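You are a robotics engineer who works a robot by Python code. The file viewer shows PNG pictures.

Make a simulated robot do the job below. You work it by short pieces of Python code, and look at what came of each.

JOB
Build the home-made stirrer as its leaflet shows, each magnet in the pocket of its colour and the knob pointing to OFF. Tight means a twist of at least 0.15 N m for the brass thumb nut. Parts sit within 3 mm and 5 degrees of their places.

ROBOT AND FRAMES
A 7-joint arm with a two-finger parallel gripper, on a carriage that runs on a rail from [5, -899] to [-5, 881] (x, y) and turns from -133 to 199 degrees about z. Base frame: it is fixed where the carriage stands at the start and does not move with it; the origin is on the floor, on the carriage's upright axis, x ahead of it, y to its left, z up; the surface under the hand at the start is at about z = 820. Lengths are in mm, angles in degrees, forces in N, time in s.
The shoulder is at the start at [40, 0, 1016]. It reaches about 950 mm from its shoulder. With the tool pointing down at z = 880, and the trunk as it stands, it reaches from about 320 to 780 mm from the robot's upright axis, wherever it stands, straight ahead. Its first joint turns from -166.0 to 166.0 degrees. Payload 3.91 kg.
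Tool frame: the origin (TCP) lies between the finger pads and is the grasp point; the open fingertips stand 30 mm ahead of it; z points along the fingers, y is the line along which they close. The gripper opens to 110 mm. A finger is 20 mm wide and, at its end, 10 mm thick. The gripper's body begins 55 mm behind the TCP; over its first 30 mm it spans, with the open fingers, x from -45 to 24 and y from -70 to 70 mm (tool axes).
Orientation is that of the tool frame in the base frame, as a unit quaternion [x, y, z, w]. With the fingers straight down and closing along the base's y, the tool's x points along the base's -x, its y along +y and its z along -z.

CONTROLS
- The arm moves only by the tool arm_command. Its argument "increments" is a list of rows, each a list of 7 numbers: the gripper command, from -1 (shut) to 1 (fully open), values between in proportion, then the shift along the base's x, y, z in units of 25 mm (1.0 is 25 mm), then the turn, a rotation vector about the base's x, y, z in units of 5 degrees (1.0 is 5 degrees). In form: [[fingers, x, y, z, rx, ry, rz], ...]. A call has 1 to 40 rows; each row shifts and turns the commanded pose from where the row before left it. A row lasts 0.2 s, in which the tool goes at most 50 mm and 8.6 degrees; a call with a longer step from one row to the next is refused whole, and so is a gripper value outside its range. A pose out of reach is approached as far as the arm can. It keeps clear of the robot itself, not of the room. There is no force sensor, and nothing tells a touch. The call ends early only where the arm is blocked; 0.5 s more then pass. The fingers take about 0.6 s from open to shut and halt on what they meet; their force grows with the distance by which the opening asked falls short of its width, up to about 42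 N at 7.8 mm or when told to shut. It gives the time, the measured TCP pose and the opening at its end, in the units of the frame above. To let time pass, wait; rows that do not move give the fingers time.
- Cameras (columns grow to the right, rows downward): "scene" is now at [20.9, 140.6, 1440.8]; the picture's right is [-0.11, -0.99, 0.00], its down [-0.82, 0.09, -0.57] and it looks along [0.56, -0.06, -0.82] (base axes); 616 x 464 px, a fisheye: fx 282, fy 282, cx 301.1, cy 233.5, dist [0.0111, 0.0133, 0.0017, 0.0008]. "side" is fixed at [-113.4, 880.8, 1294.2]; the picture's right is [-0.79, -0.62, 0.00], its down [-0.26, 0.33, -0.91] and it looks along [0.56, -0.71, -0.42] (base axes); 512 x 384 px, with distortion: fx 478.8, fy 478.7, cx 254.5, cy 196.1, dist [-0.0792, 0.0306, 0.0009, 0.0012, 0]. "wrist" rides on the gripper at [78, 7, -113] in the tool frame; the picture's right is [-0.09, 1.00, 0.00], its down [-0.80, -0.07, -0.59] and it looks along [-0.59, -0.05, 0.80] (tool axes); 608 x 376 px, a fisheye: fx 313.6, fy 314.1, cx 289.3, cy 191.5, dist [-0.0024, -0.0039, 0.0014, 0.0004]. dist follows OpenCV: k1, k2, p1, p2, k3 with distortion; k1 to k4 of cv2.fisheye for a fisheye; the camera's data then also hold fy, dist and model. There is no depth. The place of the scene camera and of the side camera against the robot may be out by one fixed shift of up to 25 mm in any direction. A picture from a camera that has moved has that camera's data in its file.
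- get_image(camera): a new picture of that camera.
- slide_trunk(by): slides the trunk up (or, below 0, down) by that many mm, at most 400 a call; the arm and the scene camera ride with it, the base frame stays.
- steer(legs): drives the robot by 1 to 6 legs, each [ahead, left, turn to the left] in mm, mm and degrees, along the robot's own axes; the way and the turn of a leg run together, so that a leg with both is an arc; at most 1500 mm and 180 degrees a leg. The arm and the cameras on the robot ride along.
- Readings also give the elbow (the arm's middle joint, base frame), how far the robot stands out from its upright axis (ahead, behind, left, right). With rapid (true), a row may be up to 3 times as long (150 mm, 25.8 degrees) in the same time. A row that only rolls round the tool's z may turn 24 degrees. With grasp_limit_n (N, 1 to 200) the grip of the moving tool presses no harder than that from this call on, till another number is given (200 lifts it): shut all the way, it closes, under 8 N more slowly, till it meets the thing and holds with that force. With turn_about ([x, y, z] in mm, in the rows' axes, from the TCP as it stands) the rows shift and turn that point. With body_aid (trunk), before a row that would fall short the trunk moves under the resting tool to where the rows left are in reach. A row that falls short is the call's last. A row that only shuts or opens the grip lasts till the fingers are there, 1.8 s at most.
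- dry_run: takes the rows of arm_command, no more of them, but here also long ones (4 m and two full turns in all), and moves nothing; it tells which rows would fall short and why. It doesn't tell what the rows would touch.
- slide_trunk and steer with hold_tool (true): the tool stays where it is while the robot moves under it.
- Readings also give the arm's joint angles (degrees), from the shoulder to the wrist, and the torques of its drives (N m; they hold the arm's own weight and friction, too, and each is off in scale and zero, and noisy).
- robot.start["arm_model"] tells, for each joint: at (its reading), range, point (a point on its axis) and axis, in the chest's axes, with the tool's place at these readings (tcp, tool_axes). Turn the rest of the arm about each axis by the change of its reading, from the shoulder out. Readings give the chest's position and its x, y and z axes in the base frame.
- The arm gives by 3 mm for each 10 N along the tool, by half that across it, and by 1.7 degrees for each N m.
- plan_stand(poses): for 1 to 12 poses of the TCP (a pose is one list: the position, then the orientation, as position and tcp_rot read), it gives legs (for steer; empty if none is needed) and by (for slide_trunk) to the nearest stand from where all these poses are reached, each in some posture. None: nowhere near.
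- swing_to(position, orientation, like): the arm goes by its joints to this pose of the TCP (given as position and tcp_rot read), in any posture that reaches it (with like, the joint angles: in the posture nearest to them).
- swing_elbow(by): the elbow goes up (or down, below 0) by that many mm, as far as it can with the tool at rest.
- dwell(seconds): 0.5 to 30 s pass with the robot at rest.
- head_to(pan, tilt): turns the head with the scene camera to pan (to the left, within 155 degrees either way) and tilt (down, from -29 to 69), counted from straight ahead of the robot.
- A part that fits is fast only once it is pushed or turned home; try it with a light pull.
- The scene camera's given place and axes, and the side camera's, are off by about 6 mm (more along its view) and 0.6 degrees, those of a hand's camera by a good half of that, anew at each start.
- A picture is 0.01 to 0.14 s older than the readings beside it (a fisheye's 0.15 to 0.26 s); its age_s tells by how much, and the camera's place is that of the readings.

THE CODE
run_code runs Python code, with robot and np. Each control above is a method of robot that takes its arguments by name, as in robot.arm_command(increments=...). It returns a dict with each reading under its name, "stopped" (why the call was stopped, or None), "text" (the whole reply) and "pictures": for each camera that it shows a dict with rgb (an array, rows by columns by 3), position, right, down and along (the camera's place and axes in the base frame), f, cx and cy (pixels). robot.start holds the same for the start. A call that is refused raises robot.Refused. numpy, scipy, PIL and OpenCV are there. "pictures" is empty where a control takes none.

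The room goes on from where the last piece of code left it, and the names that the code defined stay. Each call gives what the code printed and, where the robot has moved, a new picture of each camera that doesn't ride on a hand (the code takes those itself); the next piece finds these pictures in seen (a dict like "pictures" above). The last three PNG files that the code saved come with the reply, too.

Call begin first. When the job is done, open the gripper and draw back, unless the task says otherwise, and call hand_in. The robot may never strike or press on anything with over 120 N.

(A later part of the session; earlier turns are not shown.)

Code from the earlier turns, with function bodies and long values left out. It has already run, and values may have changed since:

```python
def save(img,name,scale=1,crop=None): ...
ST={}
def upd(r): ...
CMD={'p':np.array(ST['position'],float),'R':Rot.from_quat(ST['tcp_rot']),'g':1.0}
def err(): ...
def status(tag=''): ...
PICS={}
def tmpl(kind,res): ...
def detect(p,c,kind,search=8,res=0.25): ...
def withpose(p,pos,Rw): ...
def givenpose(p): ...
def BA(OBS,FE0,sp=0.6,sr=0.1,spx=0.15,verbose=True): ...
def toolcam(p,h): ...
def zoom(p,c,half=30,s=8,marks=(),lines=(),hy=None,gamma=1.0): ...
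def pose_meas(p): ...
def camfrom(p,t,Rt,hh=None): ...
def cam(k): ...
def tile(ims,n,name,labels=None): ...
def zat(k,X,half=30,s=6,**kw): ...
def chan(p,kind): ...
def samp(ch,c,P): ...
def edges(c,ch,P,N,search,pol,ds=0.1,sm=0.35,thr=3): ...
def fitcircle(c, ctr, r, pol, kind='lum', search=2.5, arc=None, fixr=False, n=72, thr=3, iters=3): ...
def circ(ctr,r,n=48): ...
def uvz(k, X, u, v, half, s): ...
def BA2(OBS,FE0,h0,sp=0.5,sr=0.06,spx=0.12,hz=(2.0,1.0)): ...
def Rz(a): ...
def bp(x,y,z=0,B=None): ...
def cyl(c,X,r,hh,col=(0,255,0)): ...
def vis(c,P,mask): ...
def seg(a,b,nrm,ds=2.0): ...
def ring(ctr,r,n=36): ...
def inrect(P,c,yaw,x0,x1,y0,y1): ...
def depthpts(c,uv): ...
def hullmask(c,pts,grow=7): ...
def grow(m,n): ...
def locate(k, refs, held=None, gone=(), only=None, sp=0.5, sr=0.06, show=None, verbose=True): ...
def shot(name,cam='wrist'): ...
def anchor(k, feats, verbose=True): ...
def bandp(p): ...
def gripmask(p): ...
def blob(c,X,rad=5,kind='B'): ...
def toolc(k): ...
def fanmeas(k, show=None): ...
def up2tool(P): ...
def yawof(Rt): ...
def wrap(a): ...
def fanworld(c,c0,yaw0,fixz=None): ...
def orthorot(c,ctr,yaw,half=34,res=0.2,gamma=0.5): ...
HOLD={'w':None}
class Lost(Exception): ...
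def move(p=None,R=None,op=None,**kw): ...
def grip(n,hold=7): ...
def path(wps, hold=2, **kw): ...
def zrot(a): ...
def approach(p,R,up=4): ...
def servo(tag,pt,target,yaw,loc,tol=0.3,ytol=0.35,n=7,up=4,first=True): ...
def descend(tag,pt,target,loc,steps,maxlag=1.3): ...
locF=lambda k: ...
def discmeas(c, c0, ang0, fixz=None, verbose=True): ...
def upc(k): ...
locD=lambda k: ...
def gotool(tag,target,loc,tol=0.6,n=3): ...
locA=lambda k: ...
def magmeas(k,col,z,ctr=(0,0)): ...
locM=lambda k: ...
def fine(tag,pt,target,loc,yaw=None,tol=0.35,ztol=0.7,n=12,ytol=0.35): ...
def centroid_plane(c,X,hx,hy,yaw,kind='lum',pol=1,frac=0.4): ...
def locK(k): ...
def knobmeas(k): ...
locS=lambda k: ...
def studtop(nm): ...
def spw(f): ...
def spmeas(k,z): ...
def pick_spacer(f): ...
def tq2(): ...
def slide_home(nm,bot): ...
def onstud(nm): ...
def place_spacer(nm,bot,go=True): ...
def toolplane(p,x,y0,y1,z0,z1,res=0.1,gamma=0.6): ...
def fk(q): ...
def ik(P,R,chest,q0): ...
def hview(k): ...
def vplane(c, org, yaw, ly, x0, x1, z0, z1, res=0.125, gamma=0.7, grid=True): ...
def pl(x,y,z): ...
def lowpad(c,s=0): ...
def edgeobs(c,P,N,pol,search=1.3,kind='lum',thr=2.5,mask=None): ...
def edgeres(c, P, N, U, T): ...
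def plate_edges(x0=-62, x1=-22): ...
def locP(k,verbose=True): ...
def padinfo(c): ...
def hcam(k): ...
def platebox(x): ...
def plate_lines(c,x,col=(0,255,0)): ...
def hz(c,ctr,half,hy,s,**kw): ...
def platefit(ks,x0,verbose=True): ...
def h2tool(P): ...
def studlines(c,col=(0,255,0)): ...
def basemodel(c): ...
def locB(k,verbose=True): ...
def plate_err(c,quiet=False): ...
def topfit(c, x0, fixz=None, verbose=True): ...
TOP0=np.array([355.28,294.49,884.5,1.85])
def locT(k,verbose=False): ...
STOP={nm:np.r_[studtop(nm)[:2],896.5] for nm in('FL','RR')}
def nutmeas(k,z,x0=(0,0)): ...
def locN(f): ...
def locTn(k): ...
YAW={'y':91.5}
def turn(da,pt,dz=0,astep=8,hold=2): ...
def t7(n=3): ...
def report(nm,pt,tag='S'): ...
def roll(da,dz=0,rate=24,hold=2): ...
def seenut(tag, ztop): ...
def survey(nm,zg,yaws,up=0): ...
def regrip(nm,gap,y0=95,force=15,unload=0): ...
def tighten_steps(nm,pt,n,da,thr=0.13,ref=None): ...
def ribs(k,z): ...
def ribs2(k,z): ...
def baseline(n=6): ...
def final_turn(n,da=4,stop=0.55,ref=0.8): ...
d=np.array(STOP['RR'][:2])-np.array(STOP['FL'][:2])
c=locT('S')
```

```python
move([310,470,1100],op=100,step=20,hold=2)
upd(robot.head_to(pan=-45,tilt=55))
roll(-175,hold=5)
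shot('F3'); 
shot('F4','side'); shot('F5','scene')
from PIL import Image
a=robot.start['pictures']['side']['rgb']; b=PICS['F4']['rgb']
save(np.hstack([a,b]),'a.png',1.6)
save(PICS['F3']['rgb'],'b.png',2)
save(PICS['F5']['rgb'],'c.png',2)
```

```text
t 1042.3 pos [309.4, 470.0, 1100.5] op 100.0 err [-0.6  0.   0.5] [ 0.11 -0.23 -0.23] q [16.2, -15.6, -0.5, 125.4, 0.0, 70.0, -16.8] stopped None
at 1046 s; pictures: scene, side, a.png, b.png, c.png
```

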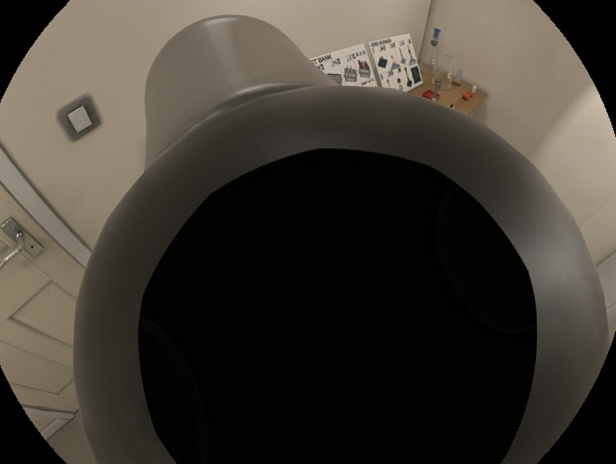

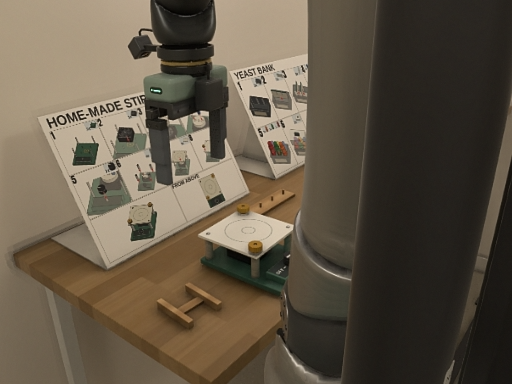

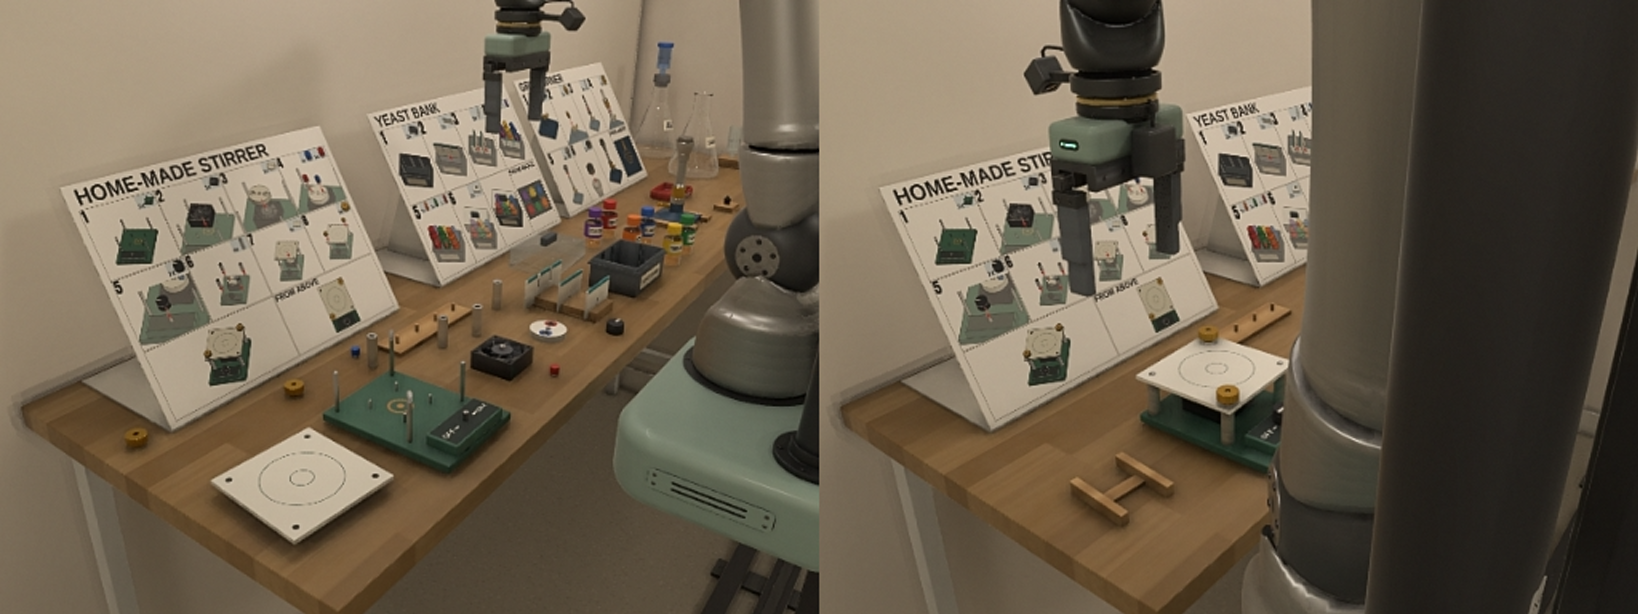

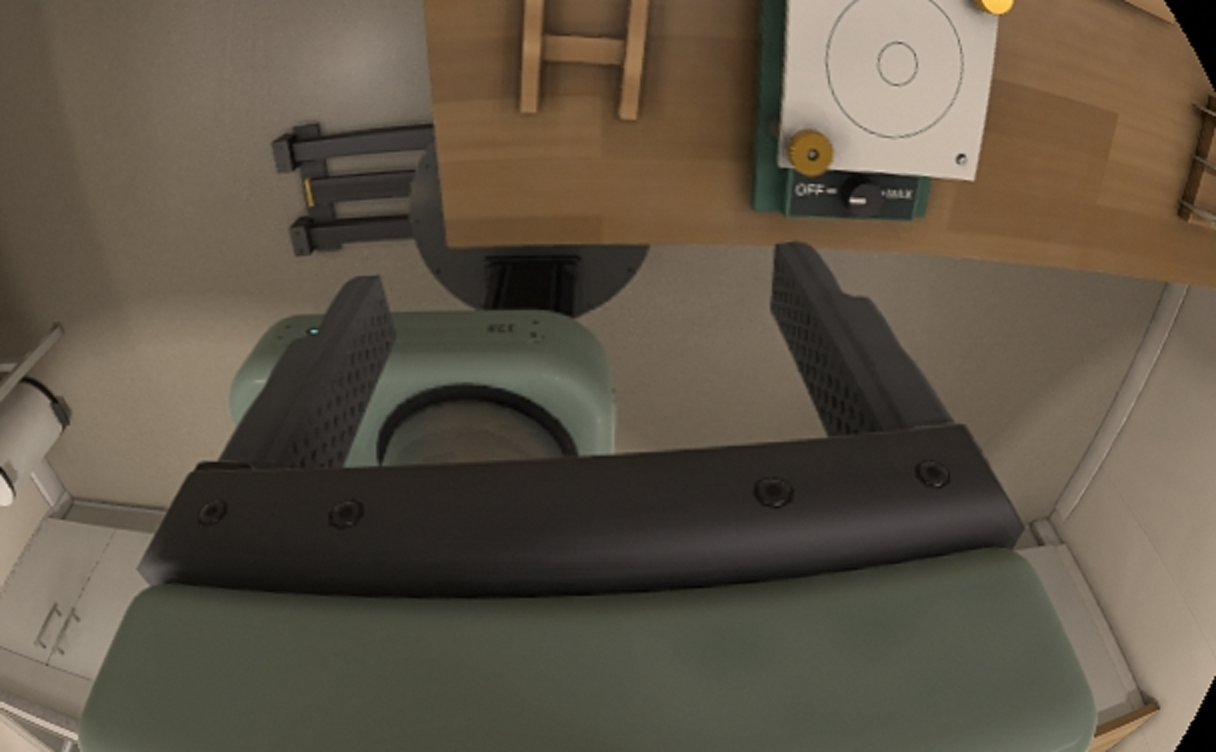

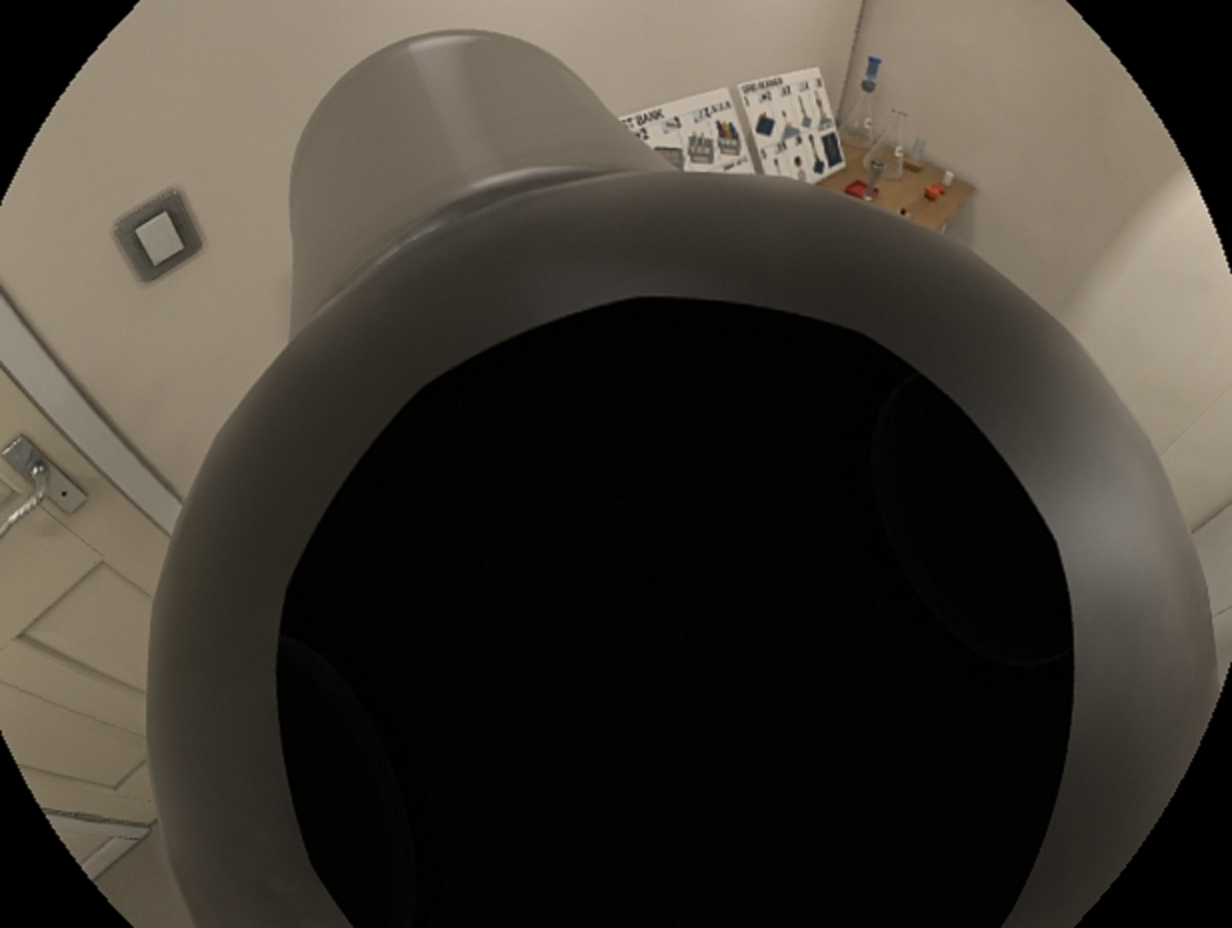

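```python
print(ST['elbow'],ST['joint torques'],ST['joint angles'],PICS['F5']['position'])
move([420,470,1120],op=100,step=15,hold=2)
print(ST['elbow'],ST['joint torques'],ST['joint angles'])
upd(robot.steer(legs=[[0,-556,0]])); print(ST['stopped'],ST['position'],ST['robot x, y, heading'],ST['elbow'])
upd(robot.head_to(pan=25,tilt=55))
shot('F4','side'); shot('F5','scene')
a=robot.start['pictures']['side']['rgb']; b=PICS['F4']['rgb']
save(np.hstack([a,b]),'a.png',1.8)
save(PICS['F5']['rgb'],'c.png',2)
```

```text
[-2.9, 623.6, 1390.7] [-1.86, -2.83, -1.89, -8.26, -0.31, 0.06, 0.06] [46.8, -17.2, 24.2, 125.4, 7.2, 70.5, 148.8] [  -7.   641.  1441.6]
 t 1048.3 pos [420.9, 470.7, 1120.1] op 100.0 err [0.9 0.7 0.1] [-0.12  0.11 -0.19] q [43.8, 0.2, 32.1, 107.1, -0.2, 72.8, 163.2] stopped None
[74.0, 544.7, 1395.0] [-1.45, -8.82, -1.01, -7.96, -0.27, 0.0, 0.04] [43.8, 0.2, 32.1, 107.1, -0.2, 72.8, 163.2]
None [424.6, -79.9, 1119.3] [0.1, -3.6, 0.1] [78.2, -10.7, 1394.8]
at 1053 s; pictures: scene, side, a.png, c.png
```

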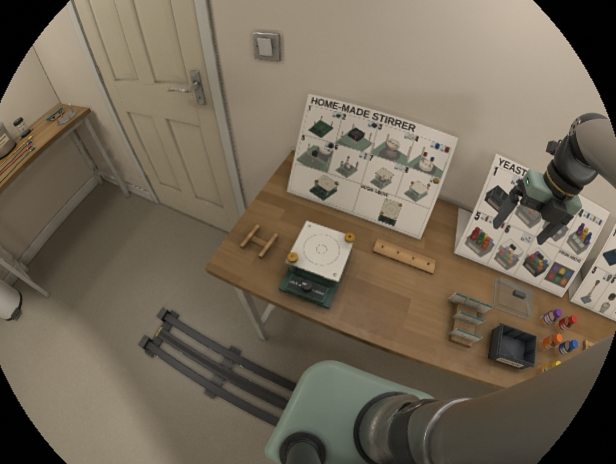

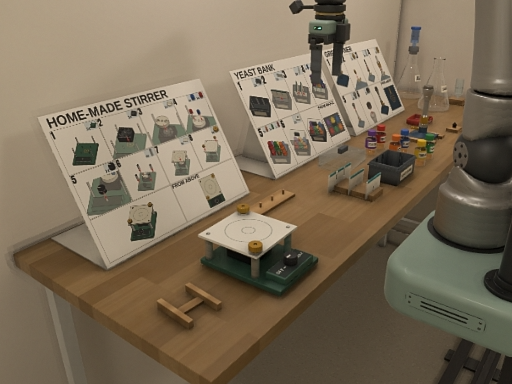

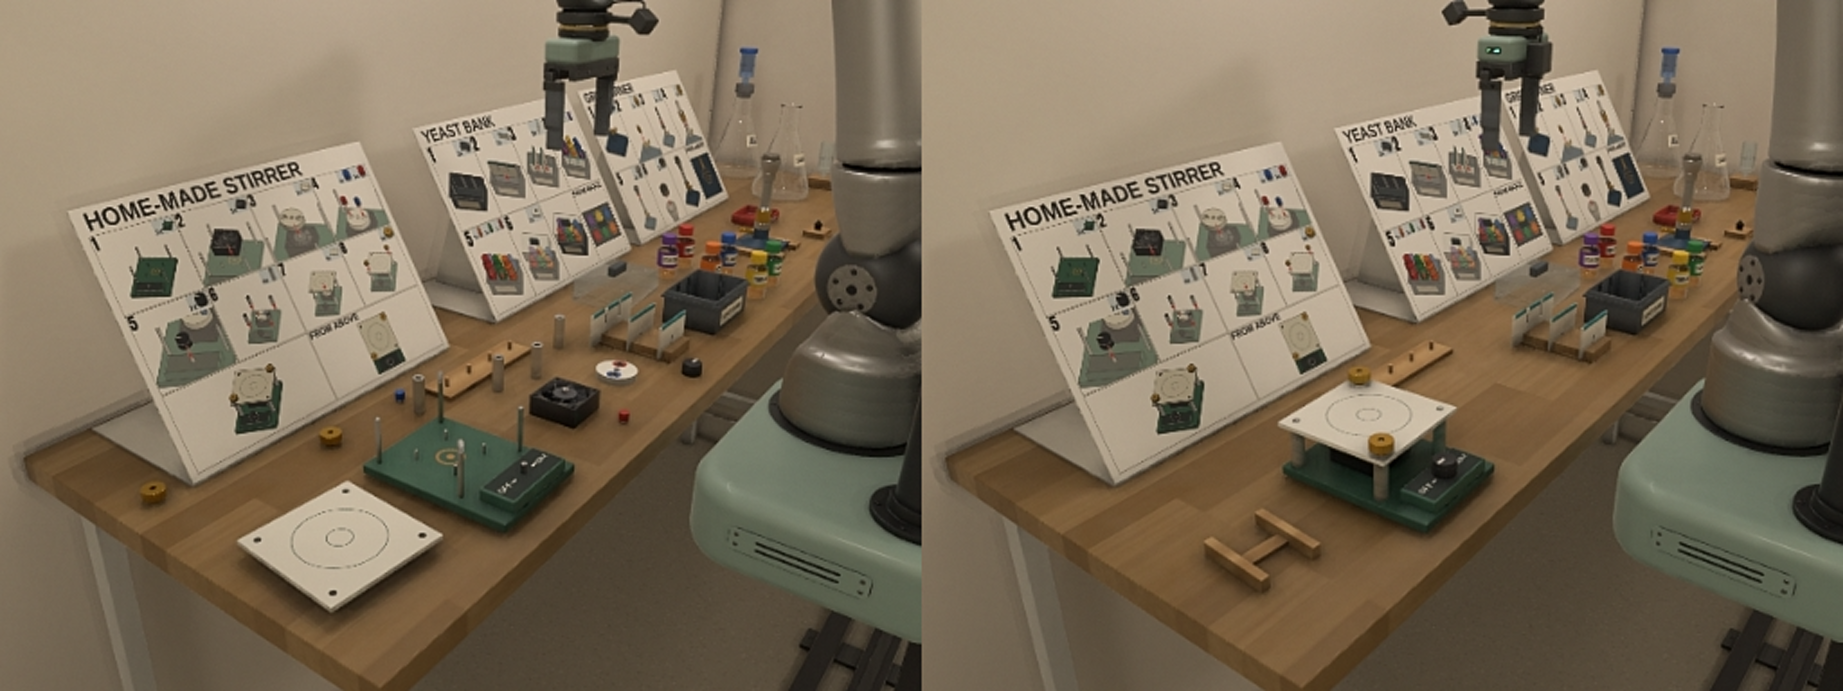

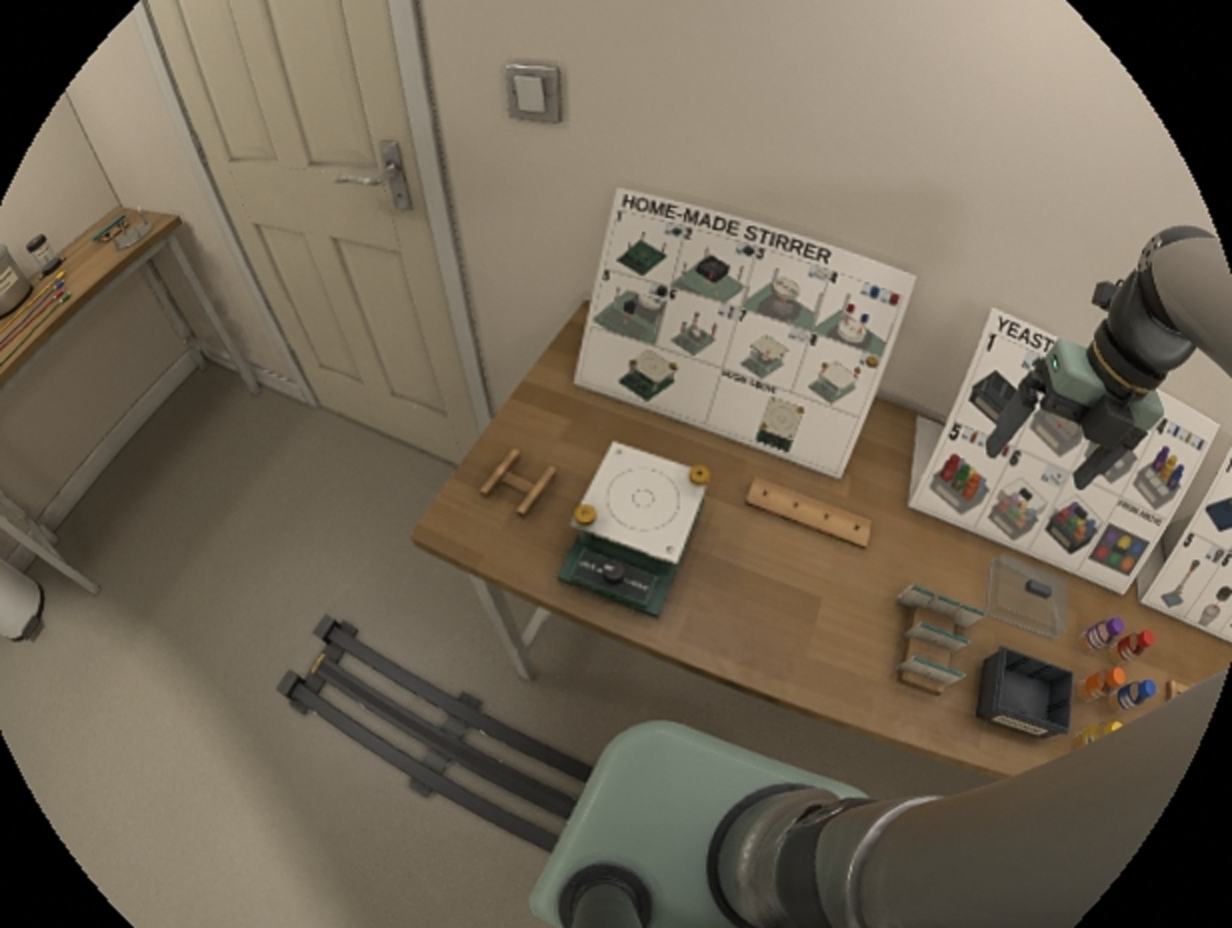

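Request:
hand_in()

```text
Handed in.
```

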